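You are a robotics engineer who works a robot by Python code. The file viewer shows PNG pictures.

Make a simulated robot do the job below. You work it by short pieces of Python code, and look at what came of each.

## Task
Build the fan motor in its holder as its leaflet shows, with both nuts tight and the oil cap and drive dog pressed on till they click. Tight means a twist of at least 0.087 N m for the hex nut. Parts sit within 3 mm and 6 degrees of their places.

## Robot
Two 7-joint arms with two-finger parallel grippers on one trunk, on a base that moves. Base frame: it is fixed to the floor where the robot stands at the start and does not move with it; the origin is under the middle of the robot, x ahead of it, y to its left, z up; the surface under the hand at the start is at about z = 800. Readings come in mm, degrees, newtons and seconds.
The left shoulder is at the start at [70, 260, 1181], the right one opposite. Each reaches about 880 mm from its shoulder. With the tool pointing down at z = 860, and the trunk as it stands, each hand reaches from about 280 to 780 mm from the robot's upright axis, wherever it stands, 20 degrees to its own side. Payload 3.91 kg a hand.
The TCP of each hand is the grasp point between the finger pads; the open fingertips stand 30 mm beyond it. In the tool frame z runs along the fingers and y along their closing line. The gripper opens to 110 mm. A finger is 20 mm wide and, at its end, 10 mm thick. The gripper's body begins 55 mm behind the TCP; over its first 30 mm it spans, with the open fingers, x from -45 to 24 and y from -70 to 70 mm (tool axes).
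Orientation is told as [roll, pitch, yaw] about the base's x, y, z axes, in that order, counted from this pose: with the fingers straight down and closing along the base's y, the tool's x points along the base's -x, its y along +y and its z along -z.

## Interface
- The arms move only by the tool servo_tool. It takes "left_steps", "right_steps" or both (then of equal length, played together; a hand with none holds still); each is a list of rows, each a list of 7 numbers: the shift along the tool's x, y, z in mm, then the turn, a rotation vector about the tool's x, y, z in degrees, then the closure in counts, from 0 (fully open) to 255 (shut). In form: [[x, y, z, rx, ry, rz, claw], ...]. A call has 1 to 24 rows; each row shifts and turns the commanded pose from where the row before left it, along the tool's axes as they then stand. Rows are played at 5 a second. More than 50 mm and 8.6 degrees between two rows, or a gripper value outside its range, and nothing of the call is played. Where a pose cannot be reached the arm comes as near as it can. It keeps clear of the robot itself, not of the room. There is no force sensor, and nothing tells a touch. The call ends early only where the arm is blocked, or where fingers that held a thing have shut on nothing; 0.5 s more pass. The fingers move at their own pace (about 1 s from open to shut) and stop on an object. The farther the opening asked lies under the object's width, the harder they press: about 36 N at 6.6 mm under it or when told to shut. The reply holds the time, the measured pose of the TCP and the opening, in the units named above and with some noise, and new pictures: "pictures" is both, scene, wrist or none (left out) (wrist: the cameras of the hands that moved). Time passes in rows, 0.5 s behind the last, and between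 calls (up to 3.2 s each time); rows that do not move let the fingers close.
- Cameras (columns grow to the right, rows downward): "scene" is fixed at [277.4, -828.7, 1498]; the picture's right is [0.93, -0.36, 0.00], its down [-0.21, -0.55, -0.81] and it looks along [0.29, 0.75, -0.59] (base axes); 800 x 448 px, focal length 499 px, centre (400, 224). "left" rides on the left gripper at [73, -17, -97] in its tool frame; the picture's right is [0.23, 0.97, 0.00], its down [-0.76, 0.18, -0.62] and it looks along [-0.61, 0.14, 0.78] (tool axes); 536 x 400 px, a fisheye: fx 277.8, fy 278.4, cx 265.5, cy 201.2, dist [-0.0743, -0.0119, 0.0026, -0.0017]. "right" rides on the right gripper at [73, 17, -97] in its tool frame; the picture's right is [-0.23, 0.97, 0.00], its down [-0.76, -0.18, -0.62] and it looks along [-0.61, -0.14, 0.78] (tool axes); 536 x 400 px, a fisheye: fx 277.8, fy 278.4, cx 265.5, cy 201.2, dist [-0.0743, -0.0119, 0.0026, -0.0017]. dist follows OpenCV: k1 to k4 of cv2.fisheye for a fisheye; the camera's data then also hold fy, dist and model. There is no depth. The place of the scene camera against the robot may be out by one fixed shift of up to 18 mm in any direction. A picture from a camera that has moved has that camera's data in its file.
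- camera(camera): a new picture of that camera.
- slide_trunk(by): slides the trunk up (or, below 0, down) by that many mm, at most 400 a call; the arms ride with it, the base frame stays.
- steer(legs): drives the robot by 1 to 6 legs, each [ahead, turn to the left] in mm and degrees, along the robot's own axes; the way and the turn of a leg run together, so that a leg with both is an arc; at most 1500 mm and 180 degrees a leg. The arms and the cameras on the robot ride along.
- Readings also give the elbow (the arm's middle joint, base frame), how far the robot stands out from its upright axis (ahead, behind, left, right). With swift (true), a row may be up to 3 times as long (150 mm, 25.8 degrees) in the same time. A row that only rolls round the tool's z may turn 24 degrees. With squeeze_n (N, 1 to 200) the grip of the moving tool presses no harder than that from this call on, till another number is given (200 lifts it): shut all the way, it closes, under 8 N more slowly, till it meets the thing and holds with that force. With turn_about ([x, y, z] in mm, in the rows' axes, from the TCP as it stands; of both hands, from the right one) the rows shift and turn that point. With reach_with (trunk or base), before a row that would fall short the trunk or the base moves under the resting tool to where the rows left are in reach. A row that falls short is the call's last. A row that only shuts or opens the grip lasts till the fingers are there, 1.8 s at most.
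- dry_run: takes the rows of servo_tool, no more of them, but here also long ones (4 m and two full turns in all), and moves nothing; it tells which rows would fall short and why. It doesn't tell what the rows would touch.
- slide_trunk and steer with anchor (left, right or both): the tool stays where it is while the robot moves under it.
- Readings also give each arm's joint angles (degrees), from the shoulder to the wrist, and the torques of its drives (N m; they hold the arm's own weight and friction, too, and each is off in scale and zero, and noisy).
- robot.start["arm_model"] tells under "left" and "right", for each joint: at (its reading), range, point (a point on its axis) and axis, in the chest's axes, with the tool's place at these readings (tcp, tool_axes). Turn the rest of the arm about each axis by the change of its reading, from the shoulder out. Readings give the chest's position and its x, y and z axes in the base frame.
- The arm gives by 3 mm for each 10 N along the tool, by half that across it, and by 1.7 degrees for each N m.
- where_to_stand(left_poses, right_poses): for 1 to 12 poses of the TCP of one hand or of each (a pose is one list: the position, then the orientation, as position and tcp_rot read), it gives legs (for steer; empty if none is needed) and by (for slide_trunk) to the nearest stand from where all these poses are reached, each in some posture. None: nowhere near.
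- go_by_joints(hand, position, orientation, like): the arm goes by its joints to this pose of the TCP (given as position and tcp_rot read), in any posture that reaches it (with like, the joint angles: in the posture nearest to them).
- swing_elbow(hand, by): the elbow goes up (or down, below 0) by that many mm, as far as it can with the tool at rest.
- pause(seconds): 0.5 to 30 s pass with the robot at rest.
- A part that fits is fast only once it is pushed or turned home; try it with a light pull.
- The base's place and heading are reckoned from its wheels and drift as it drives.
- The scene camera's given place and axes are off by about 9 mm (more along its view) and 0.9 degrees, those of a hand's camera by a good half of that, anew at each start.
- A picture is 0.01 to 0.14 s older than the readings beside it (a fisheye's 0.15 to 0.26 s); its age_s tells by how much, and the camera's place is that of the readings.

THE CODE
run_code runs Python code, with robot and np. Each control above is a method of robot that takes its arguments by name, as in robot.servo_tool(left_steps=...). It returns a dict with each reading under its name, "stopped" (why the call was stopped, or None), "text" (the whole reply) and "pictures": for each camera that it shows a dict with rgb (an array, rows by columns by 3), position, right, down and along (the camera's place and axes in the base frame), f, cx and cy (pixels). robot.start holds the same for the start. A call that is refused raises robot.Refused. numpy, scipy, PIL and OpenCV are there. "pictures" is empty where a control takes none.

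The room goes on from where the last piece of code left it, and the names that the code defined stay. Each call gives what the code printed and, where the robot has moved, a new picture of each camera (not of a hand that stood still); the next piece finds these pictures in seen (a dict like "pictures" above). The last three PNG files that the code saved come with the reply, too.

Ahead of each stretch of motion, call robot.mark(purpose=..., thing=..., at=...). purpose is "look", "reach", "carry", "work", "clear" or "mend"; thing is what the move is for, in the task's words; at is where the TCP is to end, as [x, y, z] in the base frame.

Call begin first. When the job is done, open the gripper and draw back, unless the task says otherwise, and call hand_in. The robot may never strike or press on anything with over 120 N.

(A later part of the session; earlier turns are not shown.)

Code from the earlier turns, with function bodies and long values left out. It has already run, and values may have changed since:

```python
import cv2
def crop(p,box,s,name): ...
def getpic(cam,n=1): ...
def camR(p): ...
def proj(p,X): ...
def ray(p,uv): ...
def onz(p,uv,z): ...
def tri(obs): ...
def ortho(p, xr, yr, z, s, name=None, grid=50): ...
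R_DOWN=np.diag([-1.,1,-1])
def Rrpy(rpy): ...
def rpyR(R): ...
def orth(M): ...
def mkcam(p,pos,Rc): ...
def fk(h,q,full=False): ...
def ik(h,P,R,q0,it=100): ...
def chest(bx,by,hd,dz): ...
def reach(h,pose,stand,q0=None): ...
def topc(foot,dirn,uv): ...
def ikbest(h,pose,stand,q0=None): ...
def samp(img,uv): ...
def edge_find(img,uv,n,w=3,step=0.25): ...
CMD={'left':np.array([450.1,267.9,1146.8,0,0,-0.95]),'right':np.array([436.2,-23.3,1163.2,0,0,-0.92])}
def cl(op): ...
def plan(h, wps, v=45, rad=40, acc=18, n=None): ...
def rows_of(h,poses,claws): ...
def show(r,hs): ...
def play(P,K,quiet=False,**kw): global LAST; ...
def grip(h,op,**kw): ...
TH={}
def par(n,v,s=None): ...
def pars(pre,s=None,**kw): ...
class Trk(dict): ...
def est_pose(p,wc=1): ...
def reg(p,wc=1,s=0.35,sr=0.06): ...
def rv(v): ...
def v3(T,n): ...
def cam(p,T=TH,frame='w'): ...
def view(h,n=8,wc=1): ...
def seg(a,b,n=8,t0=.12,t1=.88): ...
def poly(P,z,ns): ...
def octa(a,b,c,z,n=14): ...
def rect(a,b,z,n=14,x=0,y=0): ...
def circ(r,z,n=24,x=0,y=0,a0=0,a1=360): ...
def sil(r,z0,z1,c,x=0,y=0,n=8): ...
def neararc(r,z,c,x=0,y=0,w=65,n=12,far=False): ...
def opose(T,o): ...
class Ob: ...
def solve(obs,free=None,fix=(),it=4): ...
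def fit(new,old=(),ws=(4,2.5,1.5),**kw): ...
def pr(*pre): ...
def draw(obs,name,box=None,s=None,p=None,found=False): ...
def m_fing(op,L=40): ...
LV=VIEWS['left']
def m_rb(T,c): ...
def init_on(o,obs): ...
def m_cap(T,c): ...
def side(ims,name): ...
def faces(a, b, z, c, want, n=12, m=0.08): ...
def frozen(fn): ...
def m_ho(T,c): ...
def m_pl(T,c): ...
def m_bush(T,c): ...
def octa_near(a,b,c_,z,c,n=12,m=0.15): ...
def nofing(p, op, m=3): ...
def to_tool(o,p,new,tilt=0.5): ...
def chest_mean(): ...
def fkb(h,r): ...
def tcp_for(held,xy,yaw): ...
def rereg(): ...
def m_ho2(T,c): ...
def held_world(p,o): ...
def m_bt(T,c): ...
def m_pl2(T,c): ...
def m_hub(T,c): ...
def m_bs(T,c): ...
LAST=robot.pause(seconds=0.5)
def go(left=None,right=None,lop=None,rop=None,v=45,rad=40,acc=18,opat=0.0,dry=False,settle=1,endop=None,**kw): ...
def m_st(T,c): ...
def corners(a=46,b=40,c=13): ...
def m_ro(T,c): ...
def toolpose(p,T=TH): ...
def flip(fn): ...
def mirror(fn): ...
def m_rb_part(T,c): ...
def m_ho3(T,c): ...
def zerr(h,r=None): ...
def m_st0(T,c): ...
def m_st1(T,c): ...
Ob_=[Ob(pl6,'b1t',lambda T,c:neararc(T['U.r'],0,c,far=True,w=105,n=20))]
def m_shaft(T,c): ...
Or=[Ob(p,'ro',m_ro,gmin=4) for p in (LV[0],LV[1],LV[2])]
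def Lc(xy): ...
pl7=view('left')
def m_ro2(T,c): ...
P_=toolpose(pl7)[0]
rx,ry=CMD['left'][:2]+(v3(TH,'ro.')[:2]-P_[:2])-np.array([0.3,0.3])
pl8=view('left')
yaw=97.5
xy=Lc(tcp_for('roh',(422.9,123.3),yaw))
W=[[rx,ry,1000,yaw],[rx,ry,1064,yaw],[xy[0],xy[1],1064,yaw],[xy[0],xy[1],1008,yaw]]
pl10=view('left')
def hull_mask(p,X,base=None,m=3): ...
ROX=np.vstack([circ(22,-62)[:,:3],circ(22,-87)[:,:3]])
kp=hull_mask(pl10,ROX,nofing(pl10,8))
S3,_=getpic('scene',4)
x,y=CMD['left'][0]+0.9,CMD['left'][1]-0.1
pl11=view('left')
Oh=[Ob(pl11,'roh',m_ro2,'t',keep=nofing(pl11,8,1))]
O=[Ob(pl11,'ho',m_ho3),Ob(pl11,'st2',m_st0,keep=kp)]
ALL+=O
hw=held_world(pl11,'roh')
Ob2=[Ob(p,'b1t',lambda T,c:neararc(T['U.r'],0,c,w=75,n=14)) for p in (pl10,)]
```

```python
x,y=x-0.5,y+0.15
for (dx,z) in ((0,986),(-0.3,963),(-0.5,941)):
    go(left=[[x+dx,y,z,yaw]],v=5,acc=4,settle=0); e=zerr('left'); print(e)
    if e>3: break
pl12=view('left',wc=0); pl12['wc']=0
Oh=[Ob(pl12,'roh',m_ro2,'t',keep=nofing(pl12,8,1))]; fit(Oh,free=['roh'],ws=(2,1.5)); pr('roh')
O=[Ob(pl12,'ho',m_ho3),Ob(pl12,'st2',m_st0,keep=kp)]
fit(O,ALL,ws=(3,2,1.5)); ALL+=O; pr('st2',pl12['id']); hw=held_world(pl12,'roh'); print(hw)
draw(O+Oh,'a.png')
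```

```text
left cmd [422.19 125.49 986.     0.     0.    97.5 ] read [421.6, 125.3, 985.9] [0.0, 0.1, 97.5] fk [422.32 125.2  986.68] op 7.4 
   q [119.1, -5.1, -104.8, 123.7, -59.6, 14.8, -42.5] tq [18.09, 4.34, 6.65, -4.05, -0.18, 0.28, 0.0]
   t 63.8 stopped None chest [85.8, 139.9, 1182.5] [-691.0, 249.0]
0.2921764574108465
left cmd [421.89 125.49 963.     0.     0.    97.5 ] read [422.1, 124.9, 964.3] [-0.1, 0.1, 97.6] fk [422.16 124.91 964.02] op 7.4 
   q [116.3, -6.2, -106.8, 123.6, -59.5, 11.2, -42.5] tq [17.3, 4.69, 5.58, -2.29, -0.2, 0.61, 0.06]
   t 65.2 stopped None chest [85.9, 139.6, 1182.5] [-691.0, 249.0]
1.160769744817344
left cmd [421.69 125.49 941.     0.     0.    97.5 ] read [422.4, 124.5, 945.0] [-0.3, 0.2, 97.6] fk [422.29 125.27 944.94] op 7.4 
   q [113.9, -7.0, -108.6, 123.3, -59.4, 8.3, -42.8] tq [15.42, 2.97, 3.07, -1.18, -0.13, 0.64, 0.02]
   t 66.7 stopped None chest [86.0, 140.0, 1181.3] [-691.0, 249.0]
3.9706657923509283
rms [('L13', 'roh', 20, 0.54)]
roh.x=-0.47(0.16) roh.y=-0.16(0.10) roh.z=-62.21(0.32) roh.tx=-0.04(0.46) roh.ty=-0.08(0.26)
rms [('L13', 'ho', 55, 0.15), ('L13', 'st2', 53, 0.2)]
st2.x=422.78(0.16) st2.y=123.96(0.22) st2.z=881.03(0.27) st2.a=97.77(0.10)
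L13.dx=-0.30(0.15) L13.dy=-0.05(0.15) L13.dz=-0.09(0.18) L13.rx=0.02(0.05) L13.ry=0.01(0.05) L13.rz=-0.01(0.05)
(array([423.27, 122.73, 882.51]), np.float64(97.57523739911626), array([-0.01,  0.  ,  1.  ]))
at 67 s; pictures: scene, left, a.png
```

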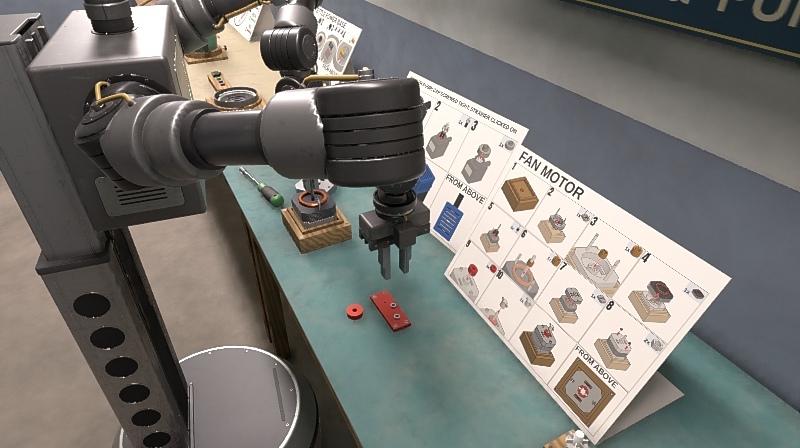

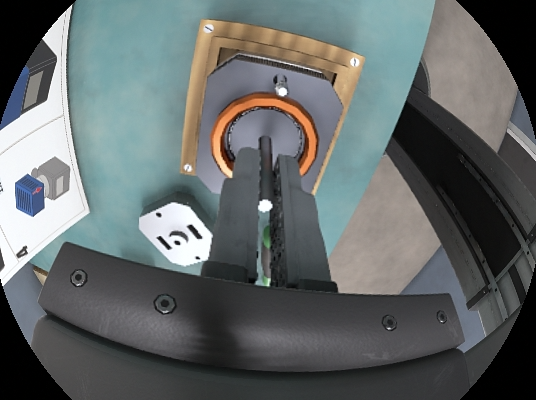

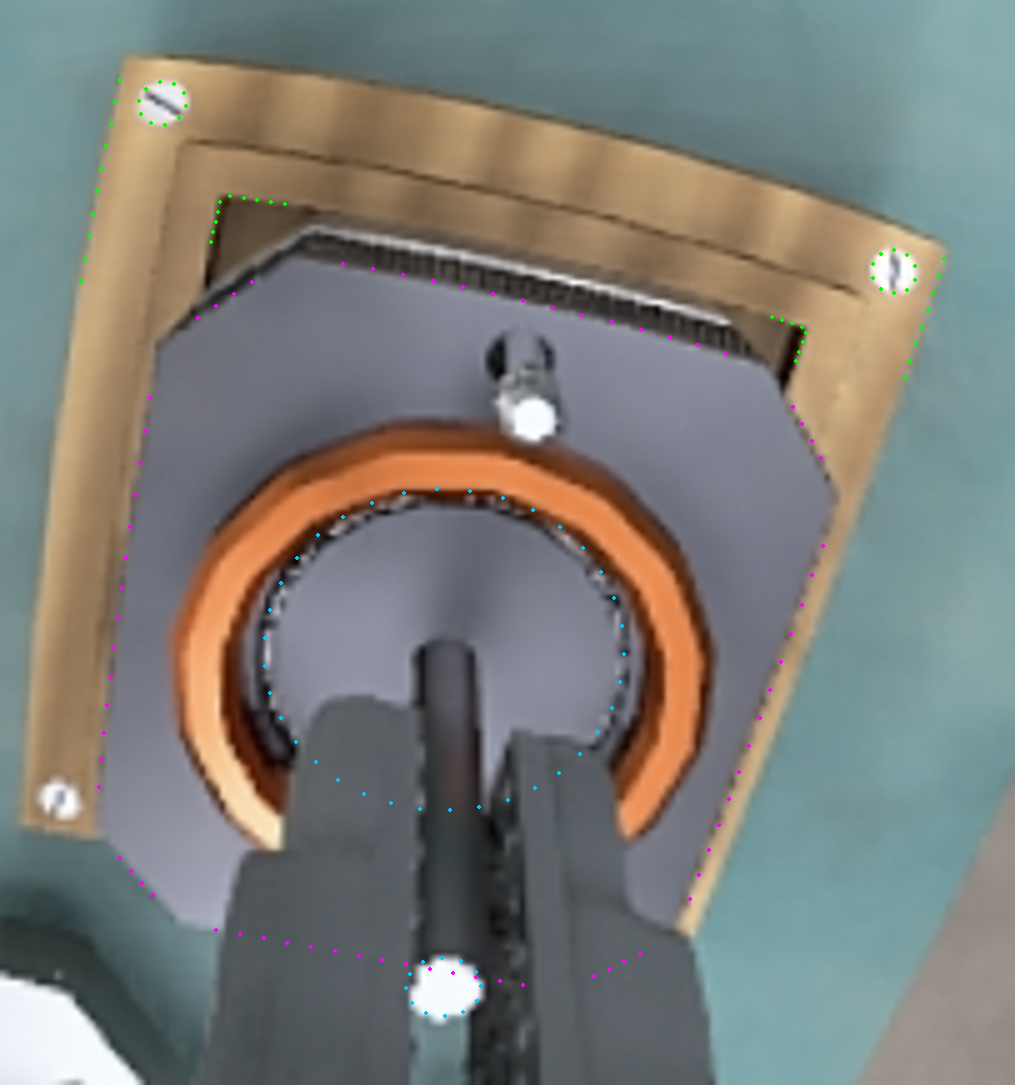

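```python
x,y=CMD['left'][:2]
robot.mark(purpose="clear",thing="rotor",at=[x,y,1000])
play({'left':[np.array([x,y+0.3,943.5,0,0,yaw])]*3},{'left':[cl(34)]*3})
pl13=view('left')
bx,by=Lc(v3(TH,'b2.'))
W=[[x,y+0.3,1015,yaw],[bx,by,930,yaw],[bx,by,858,yaw]]
go(left=W,dry=True)
robot.mark(purpose="reach",thing="upper bush",at=[bx,by,833])
go(left=W,rad=[35,50,0],acc=13,settle=2)
pl14=view('left')
pars('ro2.',x=423,y=123,z=882); pars('ro2.',1.5,tx=0,ty=0)
O=[Ob(pl13,'ho',m_ho3),Ob(pl13,'st2',m_st0,keep=nofing(pl13,34)),Ob(pl13,'ro2',m_ro2,keep=nofing(pl13,34,1))]
fit(O,ALL,ws=(4,2,1.5)); ALL+=O; pr('ro2','st2')
draw(O,'a.png')
Ob_=[Ob(pl14,'b2',m_bs)]
draw(Ob_,'b.png',box=(200,90,340,220))
```

```text
left cmd [421.69 125.79 943.5    0.     0.    97.5 ] read [420.5, 127.1, 942.9] [0.1, 0.2, 97.7] fk [421.79 126.42 943.98] op 33.4 
   q [113.7, -6.8, -108.7, 123.3, -59.3, 8.5, -43.0] tq [18.05, 3.23, 5.55, -2.7, -0.14, 0.12, 0.05]
   t 67.5 stopped None chest [86.4, 140.3, 1181.0] [-691.0, 249.0]
16 every row is in reach
left cmd [658.73 546.01 858.     0.     0.    97.5 ] read [657.5, 548.0, 857.3] [0.2, 0.2, 97.7] fk [657.29 546.89 858.83] op 33.4 
   q [100.8, 42.7, -125.0, 82.2, -63.6, 11.6, -131.8] tq [22.06, -1.51, 5.77, -2.27, -0.11, -0.11, 0.06]
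   t 71.5 stopped None chest [86.4, 139.8, 1179.7] [-691.0, 249.0]
rms [('L14', 'ho', 54, 0.22), ('L14', 'st2', 50, 0.27), ('L14', 'ro2', 41, 0.3)]
ro2.x=423.48(0.20) ro2.y=121.88(0.34) ro2.z=884.28(0.63) ro2.tx=0.73(0.27) ro2.ty=0.49(0.15)
st2.x=422.81(0.16) st2.y=123.95(0.22) st2.z=881.09(0.26) st2.a=97.81(0.09)
at 71 s; pictures: scene, left, a.png, b.png
```

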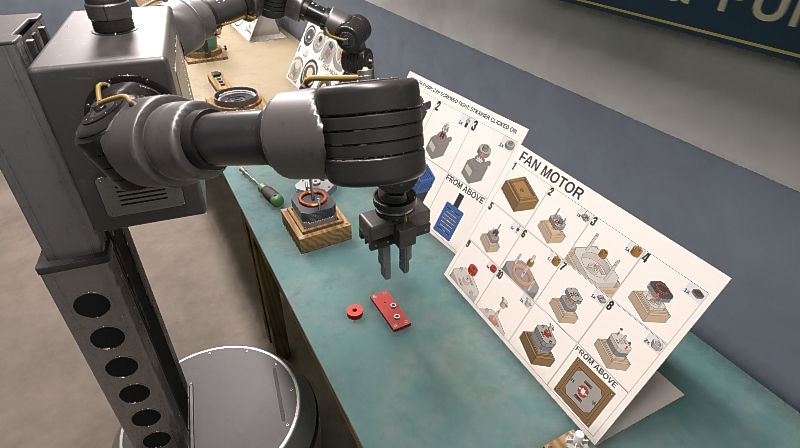

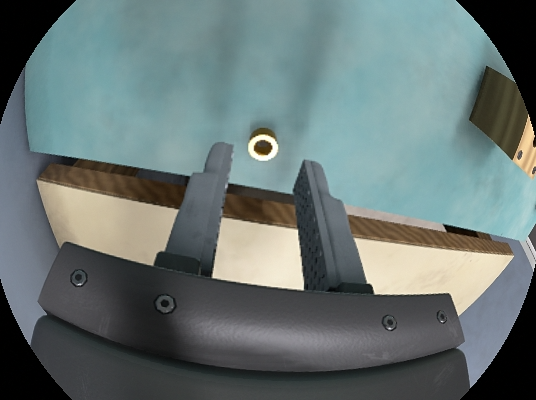

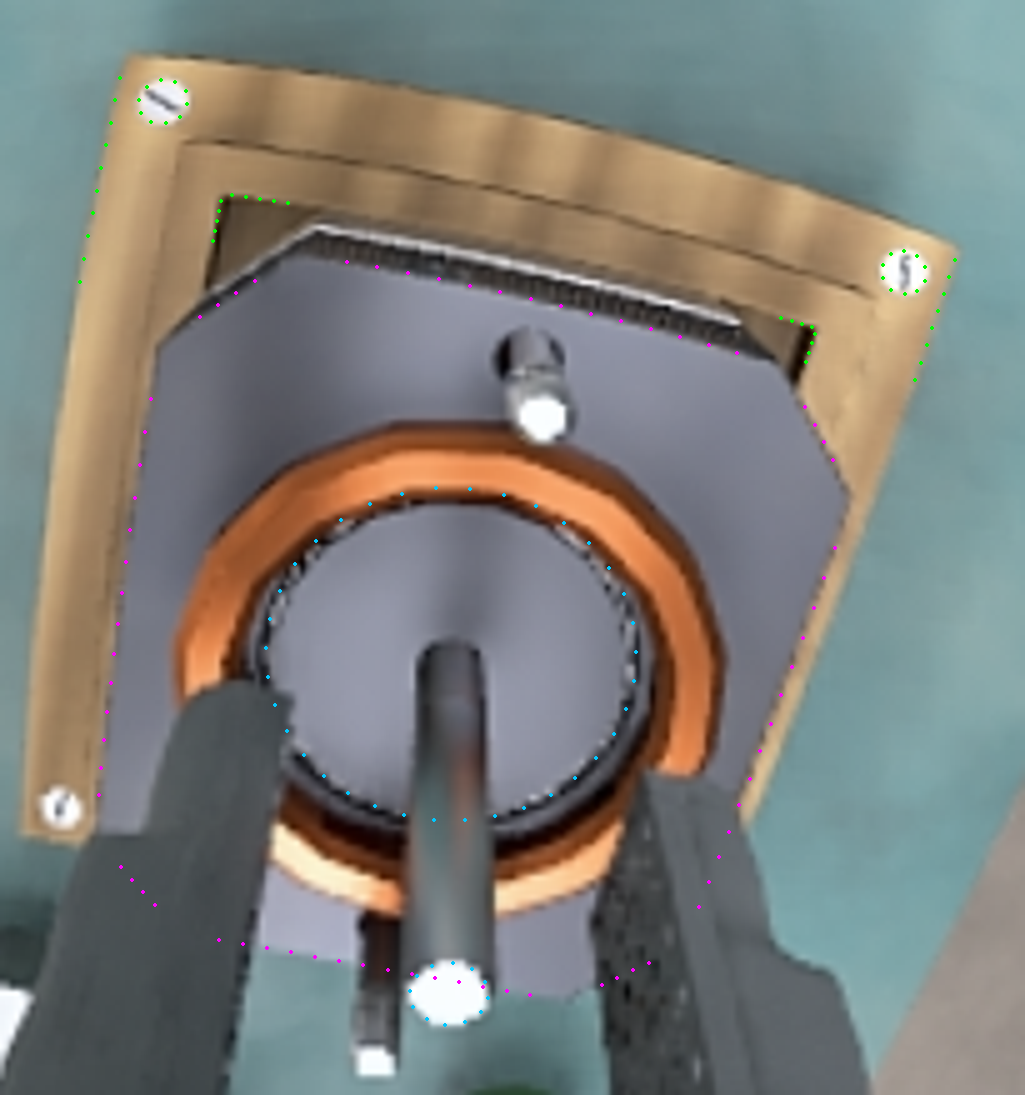

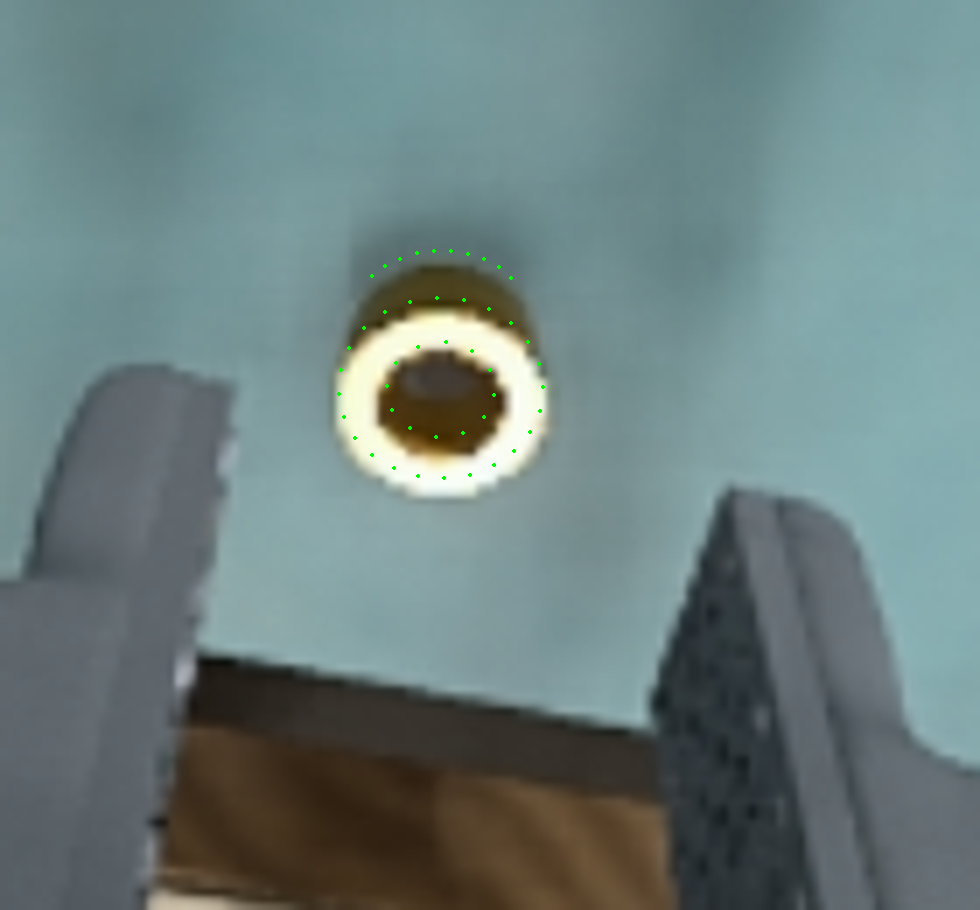

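```python
ALL=[o for o in ALL if o.o!='ro2']
def m_bs2(T,c): return np.vstack([circ(T['U.r'],0,24),neararc(T['U.r'],-T['U.h'],c,w=50,n=10)])
par('U.h',10,0.2); par('U.r',8.03,0.05)
O=[Ob(pl14,'b2',m_bs2)]; fit(O,ALL,ws=(3.5,2,1.5)); ALL+=O; pr('b2','U.',pl14['id'])
P_=toolpose(pl14)[0]; print(P_)
bx,by=CMD['left'][:2]+(v3(TH,'b2.')[:2]-P_[:2])-np.array([0.5,0])
zt=TH['b2.z']+23.5
go(left=[[bx,by,850,yaw],[bx,by,zt,yaw]],v=12,rad=4,acc=8,settle=1)
pl15=view('left')
O=[Ob(pl15,'b2',m_bs2)]; fit(O,ALL,ws=(3.5,2,1.5)); pr('b2',pl15['id']); to_tool('b2',pl15,'bh',0); pr('bh')
draw(O,'a.png',box=(200,110,340,240))
assert O[0].ok.sum()>25 and abs(TH['bh.x'])<2.5 and abs(TH['bh.y'])<2.5
ALL+=O
grip('left',0,squeeze_n=25)
pl16=view('left'); par('bh.z',TH['bh.z'],0.3); TH['bh.y']=0
Oh=[Ob(pl16,'bh',m_bs2,'t',keep=nofing(pl16,16,1))]; fit(Oh,free=['bh']); pr('bh')
draw(Oh,'b.png',box=(200,110,340,240))
assert 13<LAST['left_opening']<17
xy=Lc(tcp_for('bh',(423.5,123.3),yaw))
W=[[bx,by,930,yaw],[xy[0]+25,xy[1]+45,1010,yaw],[xy[0],xy[1],1005,yaw],[xy[0],xy[1],988,yaw]]
go(left=W,dry=True)
robot.mark(purpose="carry",thing="upper bush onto the rotor's shaft",at=[xy[0],xy[1],915])
go(left=W,rad=[70,25,9,0],acc=11,settle=2)
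pl17=view('left')
crop(pl17,(170,10,370,240),5,'c.png')
```

```text
rms [('L15', 'b2', 34, 0.31)]
b2.x=659.30(0.30) b2.y=544.41(0.35) b2.z=806.80(0.43)
U.r=8.14(0.04) U.ri=4.31(0.11) U.h=10.00(0.17) U.ro=8.00(-1.00)
L15.dx=0.21(0.23) L15.dy=-0.57(0.24) L15.dz=-0.60(0.32) L15.rx=-0.02(0.06) L15.ry=-0.01(0.06) L15.rz=-0.00(0.06)
[658.23 544.82 857.35]
left cmd [659.3 545.6 830.3   0.    0.   97.5] read [658.3, 544.2, 831.0] [0.1, 0.1, 97.7] fk [658.9  543.8  832.74] op 33.4 
   q [97.5, 41.7, -125.0, 80.3, -61.2, 10.5, -132.0] tq [22.35, -1.81, 5.94, -2.29, -0.07, -0.07, 0.11]
   t 72.7 stopped None chest [86.5, 139.8, 1179.7] [-691.0, 249.0]
rms [('L16', 'b2', 34, 0.31)]
b2.x=659.27(0.27) b2.y=544.46(0.34) b2.z=807.00(0.41)
L16.dx=0.08(0.20) L16.dy=-0.32(0.23) L16.dz=-0.27(0.29) L16.rx=-0.01(0.06) L16.ry=-0.00(0.06) L16.rz=-0.00(0.06)
bh.x=2.03(0.21) bh.y=-0.07(0.14) bh.z=-24.11(0.36)
left cmd [659.3 545.6 830.3   0.    0.   97.5] read [658.2, 544.1, 831.5] [0.2, 0.1, 97.7] fk [658.53 544.06 831.8 ] op 14.8 
   q [97.4, 41.7, -125.0, 80.3, -61.2, 10.4, -132.0] tq [22.36, -0.85, 6.26, -2.66, -0.17, -0.02, 0.01]
   t 73.9 stopped None chest [86.5, 139.8, 1179.7] [-691.0, 249.0]
rms [('L17', 'bh', 21, 0.26)]
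bh.x=2.88(0.18) bh.y=0.41(0.12) bh.z=-23.98(0.28)
16 every row is in reach
left cmd [423.57 122.36 988.     0.     0.    97.5 ] read [421.9, 123.0, 989.8] [0.2, 0.1, 97.7] fk [422.98 122.13 990.15] op 14.8 
   q [115.1, -4.3, -99.7, 122.8, -66.4, 14.9, -43.3] tq [17.87, 3.63, 5.95, -3.37, -0.1, -0.13, -0.1]
   t 78.0 stopped None chest [85.7, 140.5, 1180.6] [-691.0, 249.0]
at 78 s; pictures: scene, left, a.png, b.png, c.png
```

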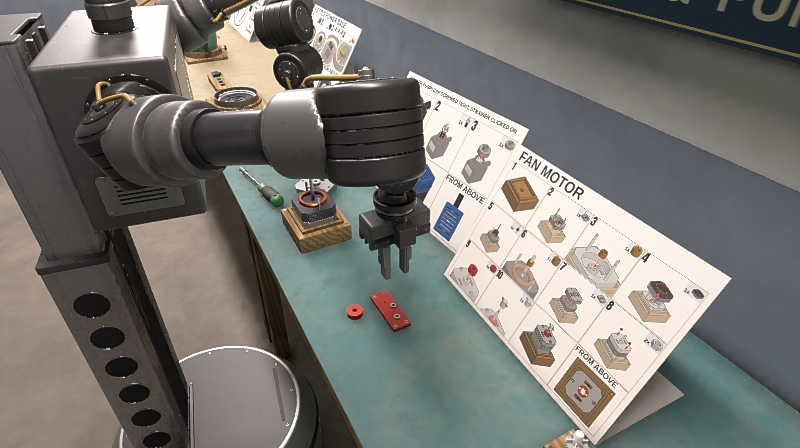

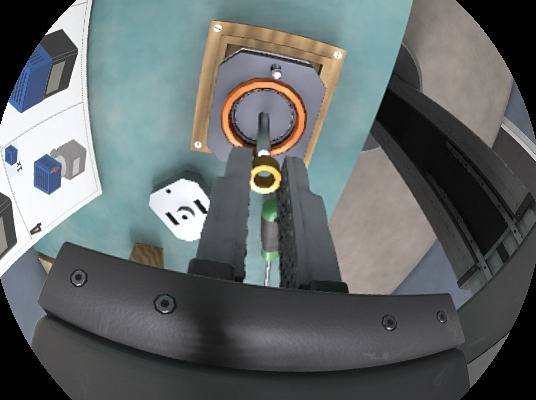

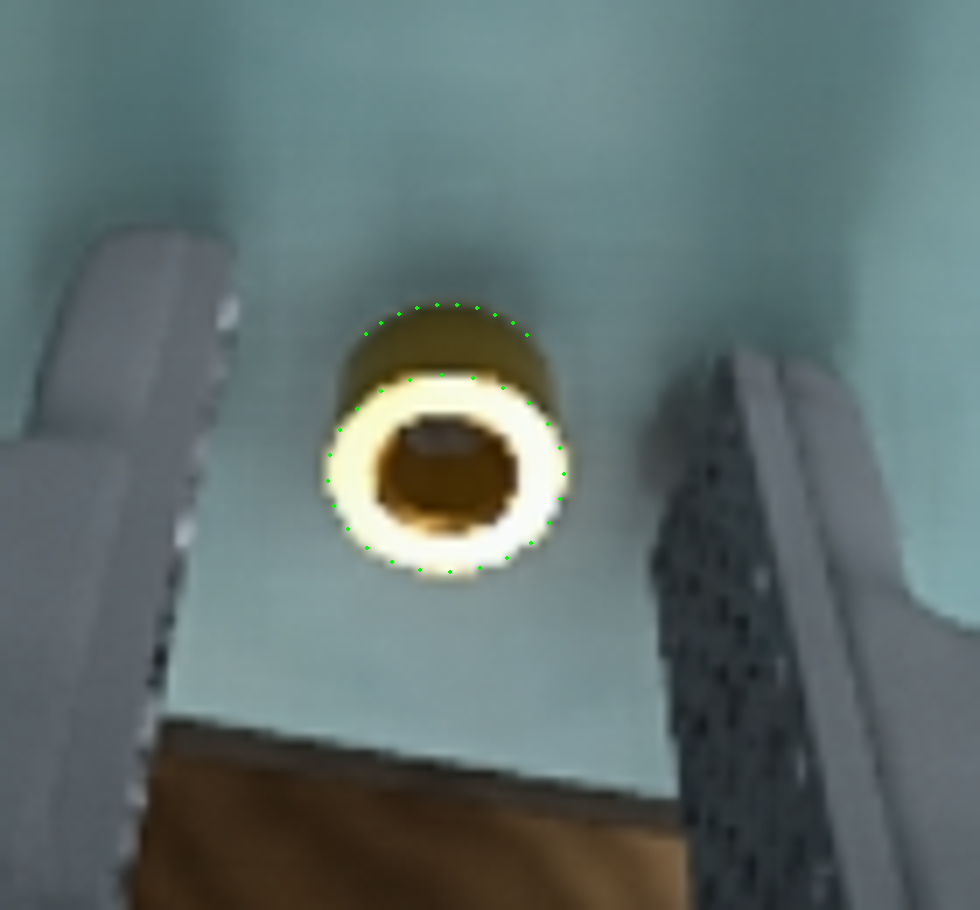

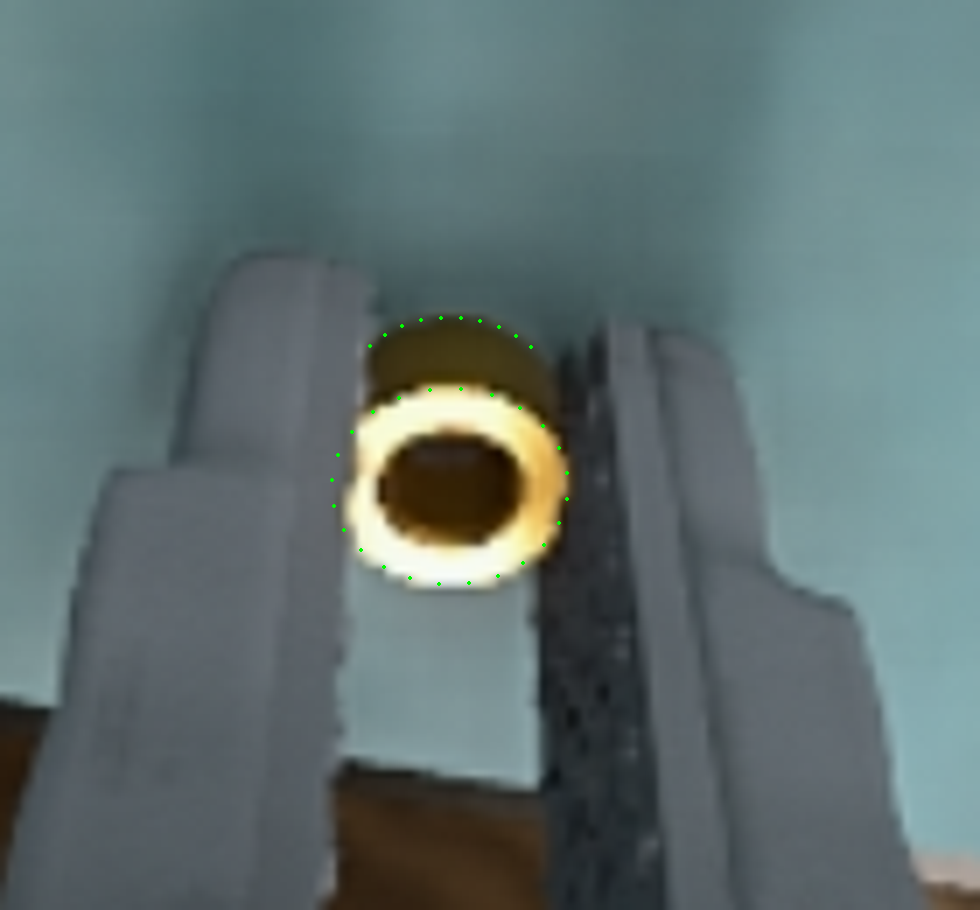

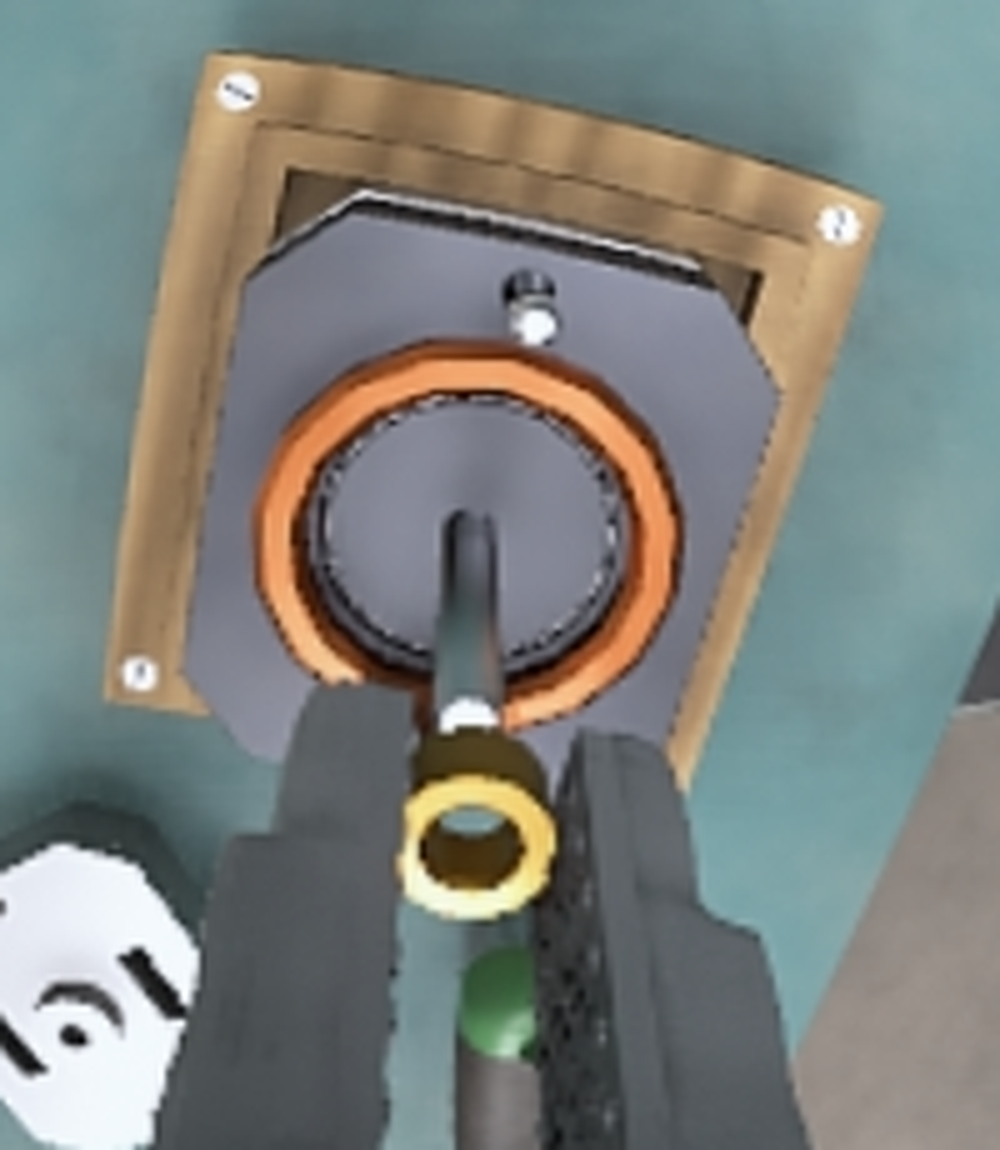

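```python
pl17['wc']=0; rereg()
pars('tip.',x=423.5,y=123.3); par('tip.z',944.3,1.0)
BX=np.vstack([circ(8,-24,x=2.8)[:,:3],circ(8,-34,x=2.8)[:,:3]])
O=[Ob(pl17,'ho',m_ho3),Ob(pl17,'st2',m_st0,keep=hull_mask(pl17,BX,nofing(pl17,15)))]
Ot=[Ob(pl13,'tip',lambda T,c:circ(T['Q.tr'],0,14)),Ob(pl17,'tip',lambda T,c:neararc(T['Q.tr'],0,c,w=85,n=10))]
fit(O+Ot,ALL,ws=(3,2,1.5)); ALL+=O; pr('tip',pl17['id'])
Oh=[Ob(pl17,'bh',m_bs2,'t',keep=nofing(pl17,16,1))]; fit(Oh,free=['bh'],ws=(2,1.5)); pr('bh'); print(held_world(pl17,'bh'))
side([draw(Ot+Oh,None,p=pl17,box=(230,120,300,210)),draw(Ot,None,p=pl13,box=(230,160,300,250))],'a.png')
```

```text
rms [('L18', 'ho', 56, 0.19), ('L18', 'st2', 46, 0.25), ('L14', 'tip', 14, 0.27), ('L18', 'tip', 10, 0.25)]
tip.x=423.23(0.24) tip.y=122.93(0.47) tip.z=943.59(0.62)
L18.dx=0.03(0.16) L18.dy=0.47(0.16) L18.dz=0.19(0.20) L18.rx=0.02(0.05) L18.ry=0.03(0.05) L18.rz=-0.01(0.05)
rms [('L18', 'bh', 20, 0.4)]
bh.x=2.89(0.18) bh.y=0.44(0.14) bh.z=-24.02(0.28)
(array([422.3 , 124.17, 966.01]), np.float64(97.66745696785304), array([0., 0., 1.]))
at 78 s; pictures: a.png
```

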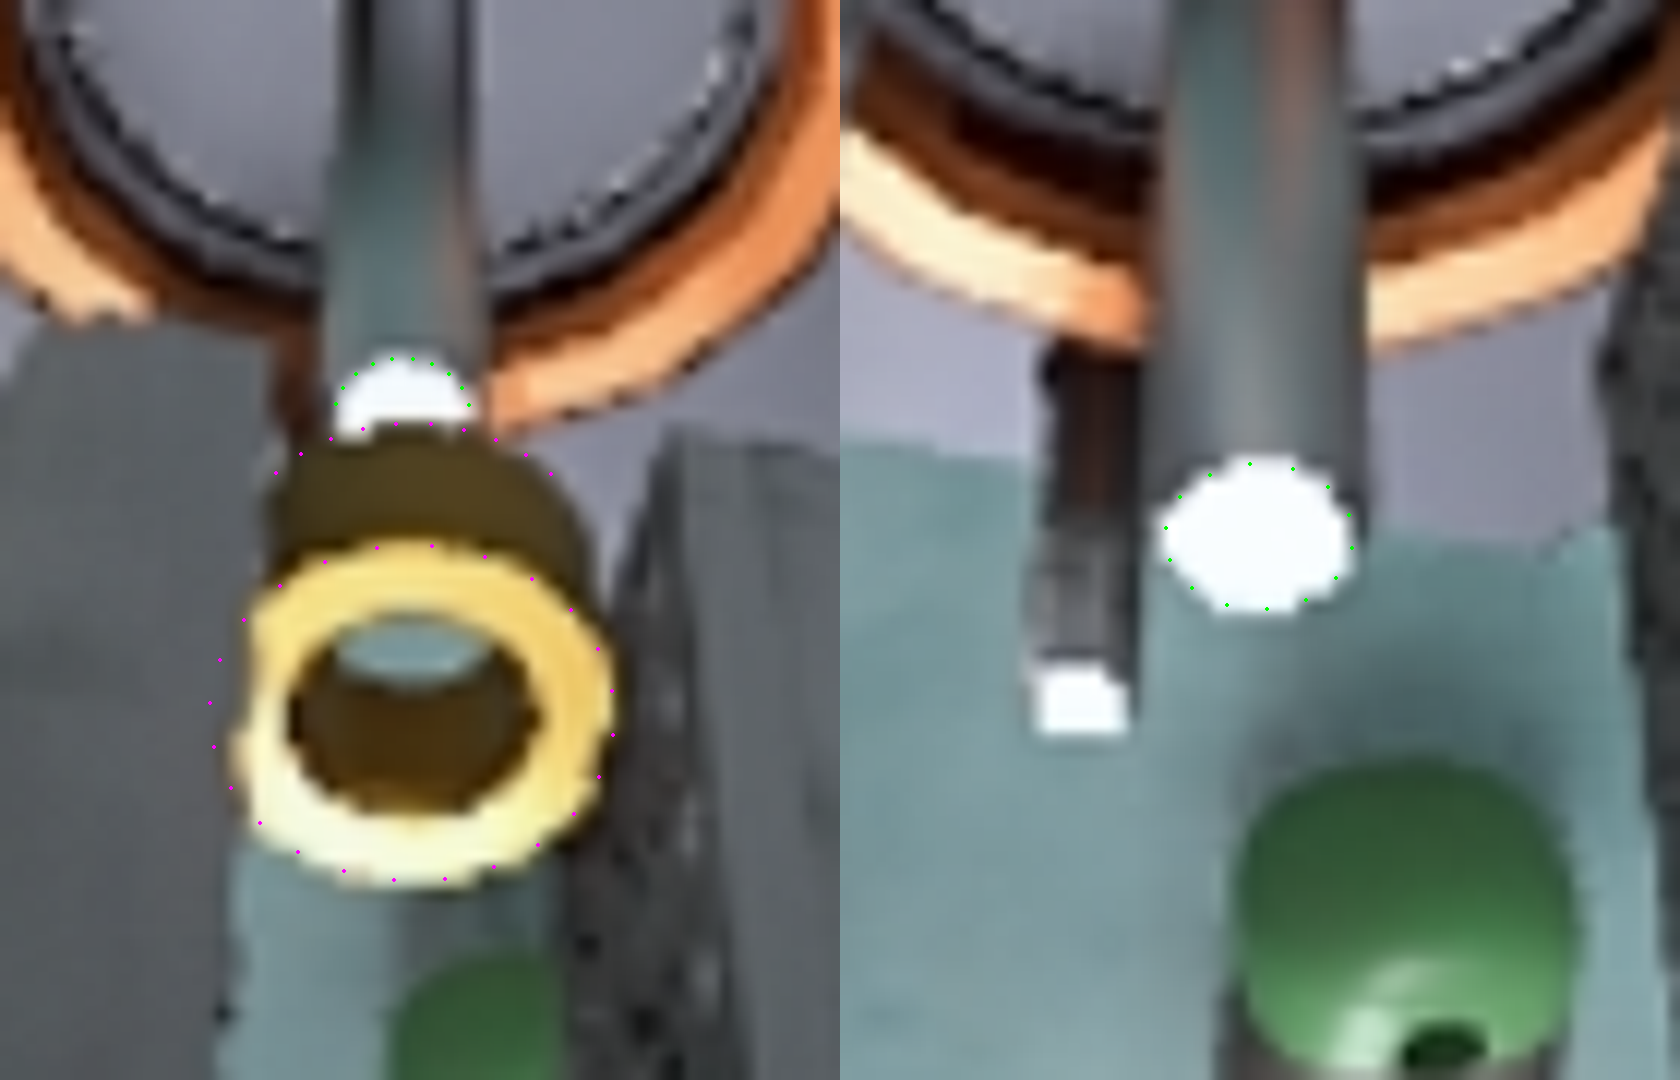

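```python
def locate(h,extra=lambda p:[],wc=0):
    p=view(h,wc=wc); p['wc']=wc
    O=[Ob(p,'ho',m_ho3 if h=='left' else m_ho2)]+extra(p)
    pars(p['id']+'.d',0.6,x=0,y=0,z=0)
    fit(O,ws=(3,2,1.5),free=[p['id']+'.']); return p,O
x,y=423.4,121.7
go(left=[[x,y,979,yaw]],v=5,acc=4,settle=1)
ex=lambda p:[Ob(p,'st2',m_st0,keep=hull_mask(p,BX,nofing(p,15)))]
p,O=locate('left',ex); hw=held_world(p,'bh')[0]; e=v3(TH,'tip.')-hw; print(hw,e)
if np.hypot(*e[:2])<1.2:
    x,y=x+0.7*e[0],y+0.7*e[1]
    go(left=[[x,y,977.5,yaw],[x,y,969,yaw]],v=3,rad=1,acc=3,settle=0); print(zerr('left'))
    p,O=locate('left',ex); print(held_world(p,'bh')[0])
crop(p,(200,110,340,240),7,'a.png')
```

```text
left cmd [423.4 121.7 979.    0.    0.   97.5] read [423.6, 122.1, 978.7] [0.2, 0.1, 97.7] fk [422.64 121.99 979.24] op 14.8 
   q [113.8, -4.8, -100.7, 122.7, -66.3, 13.4, -43.5] tq [17.49, 2.28, 4.92, -3.67, -0.14, -0.02, 0.02]
   t 79.2 stopped None chest [85.8, 140.6, 1180.6] [-691.0, 249.0]
rms [('L19', 'ho', 54, 0.22), ('L19', 'st2', 47, 0.21)]
[422.35 123.58 955.88] [  0.88  -0.65 -12.29]
left cmd [424.02 121.24 969.     0.     0.    97.5 ] read [424.1, 122.0, 968.7] [0.2, 0.1, 97.7] fk [424.1  122.03 969.71] op 14.8 
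   q [112.7, -5.2, -101.7, 122.4, -66.3, 12.0, -43.7] tq [18.28, 2.32, 5.5, -2.87, -0.18, -0.13, 0.1]
   t 80.5 stopped None chest [85.9, 140.6, 1180.6] [-691.0, 249.0]
0.20575718667532783
rms [('L20', 'ho', 54, 0.22), ('L20', 'st2', 49, 0.29)]
[423.31 122.86 946.43]
at 80 s; pictures: scene, left, a.png
```

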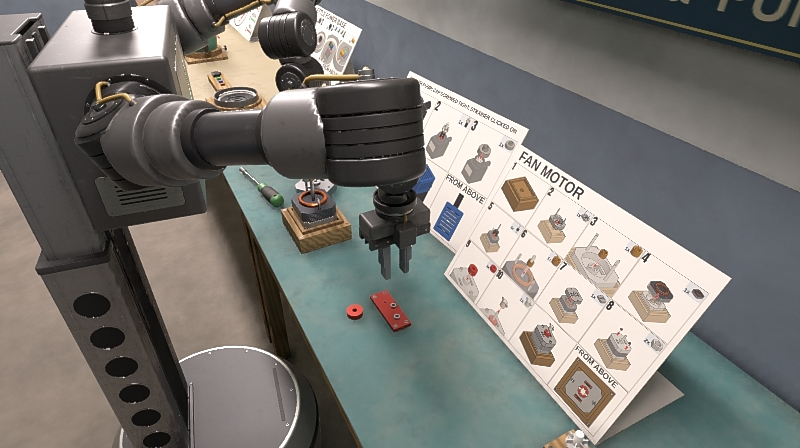

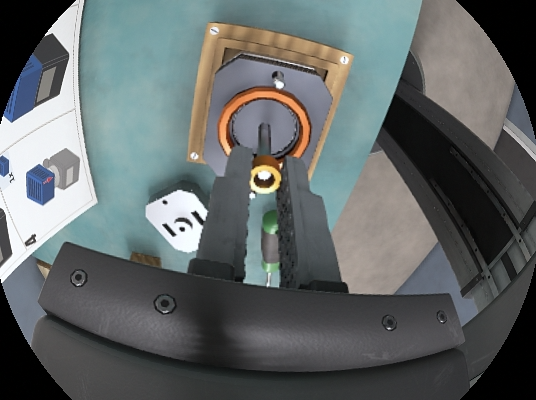

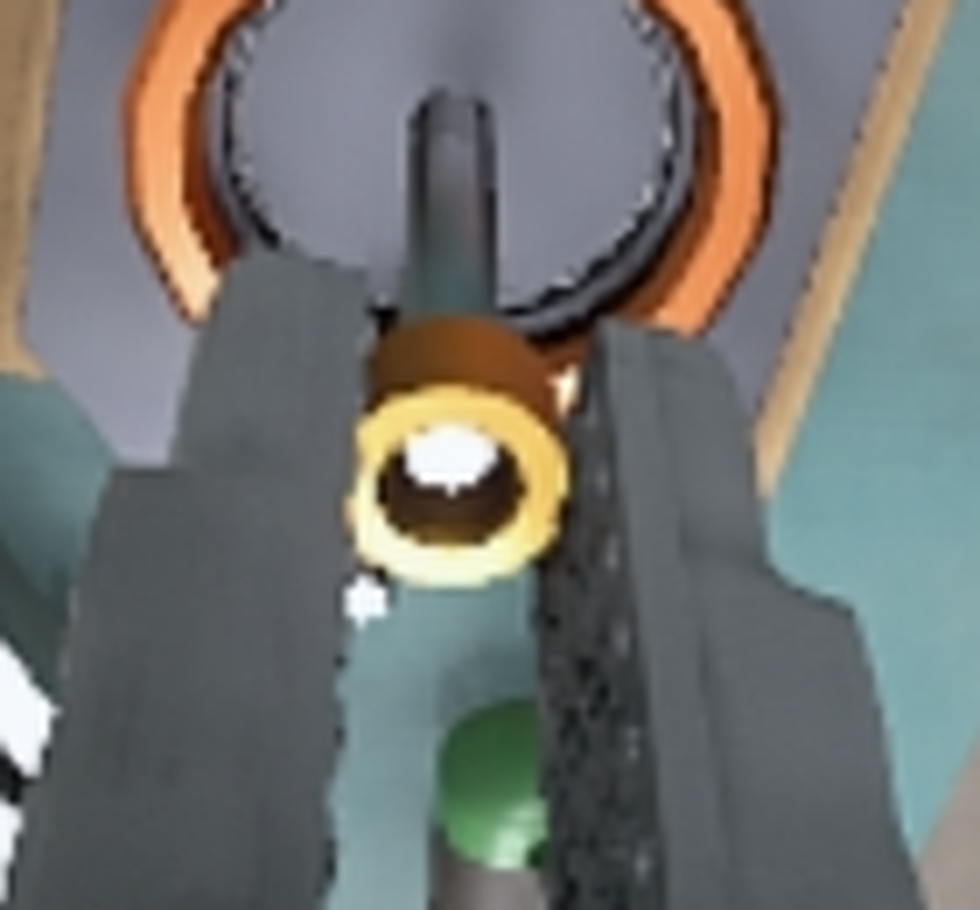

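```python
x,y=x-0.5,y+0.2
go(left=[[x,y,914.3,yaw]],v=12,acc=4,settle=0); print(zerr('left'))
robot.mark(purpose="clear",thing="upper bush",at=[x,y,1000])
play({'left':[np.array([x,y,914.8,0,0,yaw])]*3},{'left':[cl(22)]*3},squeeze_n=200)
p,O=locate('left',lambda p:[Ob(p,'st2',m_st0,keep=nofing(p,22))]); pl18=p
pars('b2s.',0.4,x=423,y=123.2); par('b2s.z',891.5,3)
Ob_=[Ob(p,'b2s',lambda T,c:np.vstack([neararc(T['U.r'],0,c,w=70,n=12),neararc(T['U.r'],-10,c,w=50,n=10)]),keep=nofing(p,22,1))]; fit(Ob_,free=['b2s']); pr('b2s')
draw(O+Ob_,'a.png')
pars('fb.',x=462.5,y=303,z=817,a=136); pars('F.',0.1,a=46.05,b=40.05); pars('F.',2,c=13.1,st=39,hr=3.5,br=11,bh=8,cr=4.5)
def m_fb(T,c): return np.vstack([octa(T['F.a'],T['F.b'],T['F.c'],0),circ(T['F.hr'],0,10,x=-T['F.st']),circ(T['F.hr'],0,10,x=T['F.st'])])
O=[Ob(LV[0],'fb',m_fb),Ob(pl7,'fb',m_fb),Ob(pl8,'fb',m_fb),Ob(pl10,'fb',m_fb,keep=nofing(pl10,8)),Ob(pl12,'fb',m_fb,keep=nofing(pl12,8))]
fit(O,ALL,ws=(4,2,1.5)); ALL+=O; pr('fb','F.','left')
side([draw([o],None,s=3) for o in O],'b.png')
```

```text
left cmd [423.52 121.44 914.3    0.     0.    97.5 ] read [422.5, 122.7, 914.6] [0.1, 0.1, 97.7] fk [422.68 122.   916.31] op 14.3 
   q [106.8, -7.4, -107.6, 121.1, -64.6, 4.6, -44.6] tq [18.4, 1.6, 6.19, -1.11, -0.05, -0.27, 0.08]
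   t 82.2 stopped None chest [85.1, 140.0, 1180.5] [-691.0, 249.0]
1.1574245519418582
left cmd [423.52 121.44 914.8    0.     0.    97.5 ] read [422.5, 122.5, 914.4] [0.1, 0.1, 97.7] fk [423.15 121.65 916.34] op 21.7 
   q [106.8, -7.4, -107.6, 121.0, -64.6, 4.6, -44.7] tq [18.09, 2.58, 6.13, -1.08, -0.1, -0.01, 0.01]
   t 83.2 stopped None chest [85.0, 139.9, 1180.5] [-691.0, 249.0]
rms [('L21', 'ho', 54, 0.16), ('L21', 'st2', 44, 0.28)]
rms [('L21', 'b2s', 22, 0.26)]
b2s.x=422.95(0.15) b2s.y=123.24(0.35) b2s.z=892.27(0.65)
rms [('L0', 'fb', 92, 0.16), ('L8', 'fb', 43, 0.16), ('L9', 'fb', 43, 0.19), ('L11', 'fb', 53, 0.21), ('L13', 'fb', 47, 0.13)]
fb.x=463.21(0.20) fb.y=300.86(0.22) fb.z=817.29(0.32) fb.a=136.13(0.14)
F.a=46.17(0.07) F.b=40.04(0.06) F.c=13.04(0.13) F.st=39.11(0.11) F.hr=3.22(0.07) F.br=11.00(-1.00) F.bh=8.00(-1.00) F.cr=4.50(-1.00)
left.cx=70.51(0.10) left.cy=-16.11(0.10) left.cz=-87.35(0.16) left.rx=-0.06(0.04) left.ry=0.00(0.04) left.rz=0.01(0.03) left.f=-0.10(0.09) left.ox=0.69(0.20) left.oy=-1.86(0.23) left.oz=-0.01(0.23)
at 83 s; pictures: scene, left, a.png, b.png
```

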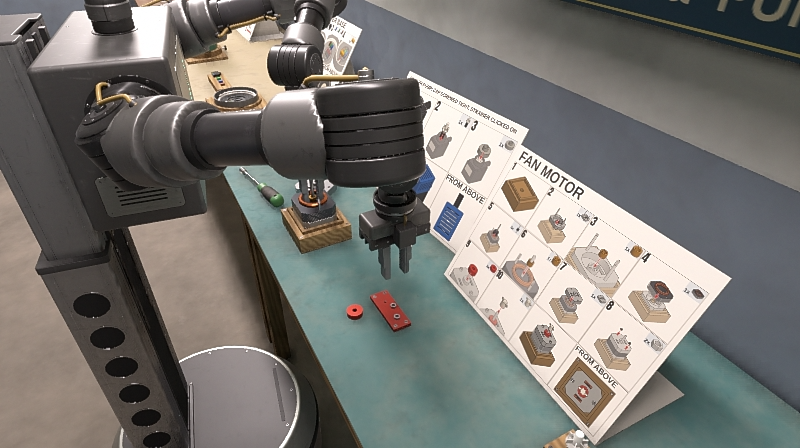

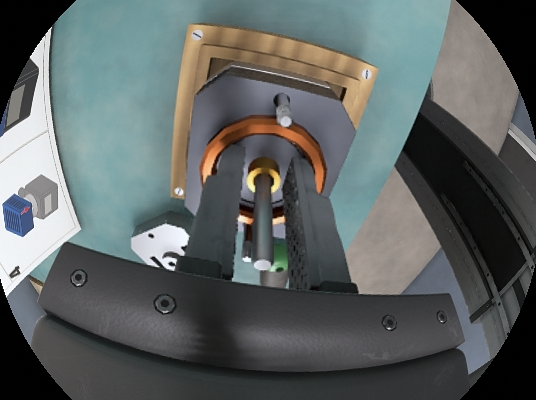

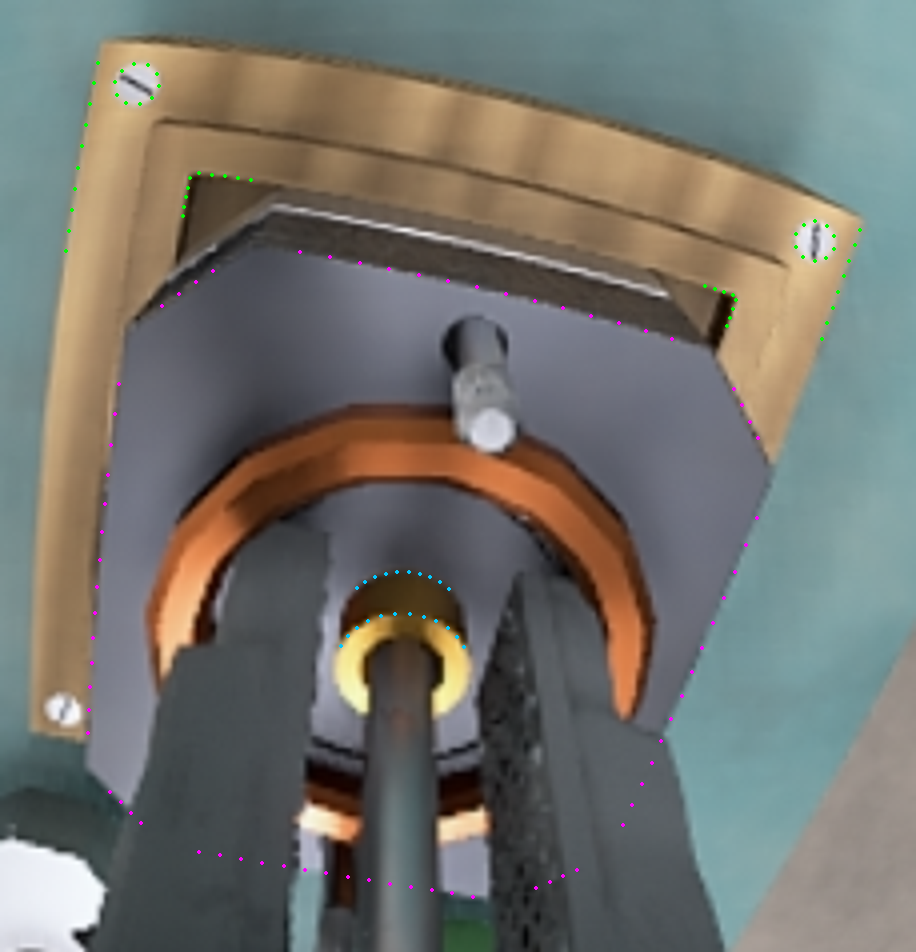

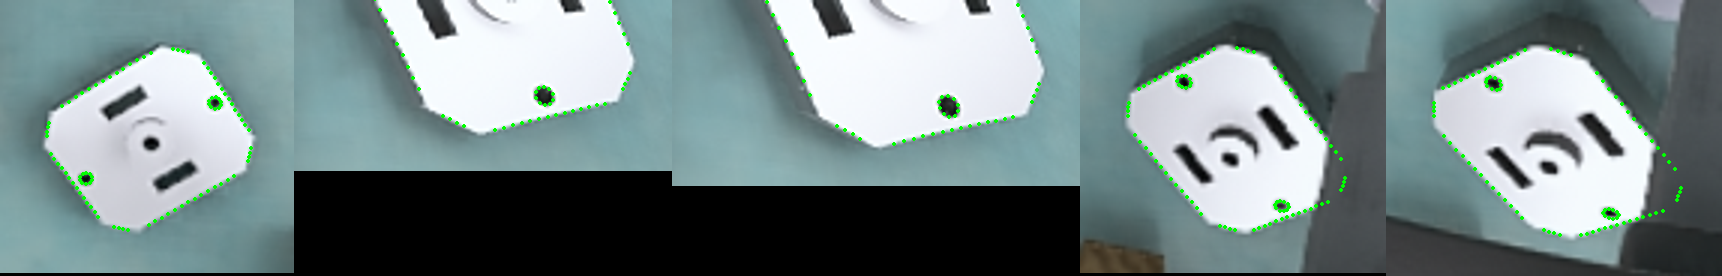

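```python
fx,fy=Lc(v3(TH,'fb.')); fa=TH['fb.a']-0.2
W=[[x,y,1010,yaw],[fx,fy,950,fa],[fx,fy,865,fa]]
go(left=W,dry=True)
robot.mark(purpose="reach",thing="front end bell",at=[fx,fy,834])
go(left=W,rad=[32,45,0],acc=12,settle=1,lop=100,opat=0.3)
p=view('left',wc=0); p['wc']=0
pars('fbx.',x=TH['fb.x'],y=TH['fb.y'],z=TH['fb.z'],a=TH['fb.a'])
O=[Ob(p,'fbx',m_fb,keep=nofing(p,100))]; fit(O,free=['fbx']); pr('fbx'); print(toolpose(p)[0])
draw(O,'a.png')
assert O[0].ok.sum()>75 and np.linalg.norm(v3(TH,'fbx.')-v3(TH,'fb.'))<3
e=v3(TH,'fbx.')-toolpose(p)[0]; fx,fy=fx+0.5*e[0],fy+0.5*e[1]
go(left=[[fx,fy,833.3,fa]],v=15,acc=8,settle=0,quiet=True)
grip('left',0)
pl19=view('left')
to_tool('fb',pl19,'fbh',1); Oh=[Ob(pl19,'fbh',m_fb,'t',keep=nofing(pl19,80))]; fit(Oh,free=['fbh'],ws=(6,3,1.5)); pr('fbh'); print(held_world(pl19,'fbh'))
draw(Oh,'b.png')
```

```text
11 every row is in reach
left cmd [462.52 302.73 865.     0.     0.   135.93] read [461.9, 300.9, 867.1] [-0.1, -0.2, 135.9] fk [462.39 301.74 865.92] op 100.1 
   q [99.1, 21.7, -116.0, 132.0, -67.5, -8.3, -26.4] tq [19.26, 0.63, 5.28, 0.3, -0.17, -0.1, 0.01]
   t 86.0 stopped None chest [85.1, 140.0, 1181.0] [-691.0, 249.0]
rms [('L22', 'fbx', 92, 0.25)]
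fbx.x=461.39(0.05) fbx.y=300.55(0.05) fbx.z=814.93(0.10) fbx.a=135.92(0.10)
[463.17 299.64 866.19]
left cmd [461.63 303.18 833.3    0.     0.   135.93] read [460.2, 304.4, 835.5] [-0.1, -0.1, 135.9] fk [460.81 303.85 835.02] op 79.9 
   q [94.6, 21.7, -117.6, 129.6, -67.0, -12.7, -28.9] tq [19.22, 0.01, 4.86, 1.07, -0.06, -0.13, 0.01]
   t 88.3 stopped None chest [85.0, 140.0, 1181.0] [-691.0, 249.0]
rms [('L23', 'fbh', 72, 0.32)]
fbh.x=-1.47(0.06) fbh.y=0.32(0.05) fbh.z=-17.31(0.13) fbh.a=-0.10(0.09) fbh.tx=-0.14(0.18) fbh.ty=0.10(0.13)
(array([462.42, 300.49, 817.02]), np.float64(135.79268290889283), array([-0., -0.,  1.]))
at 88 s; pictures: scene, left, a.png, b.png
```

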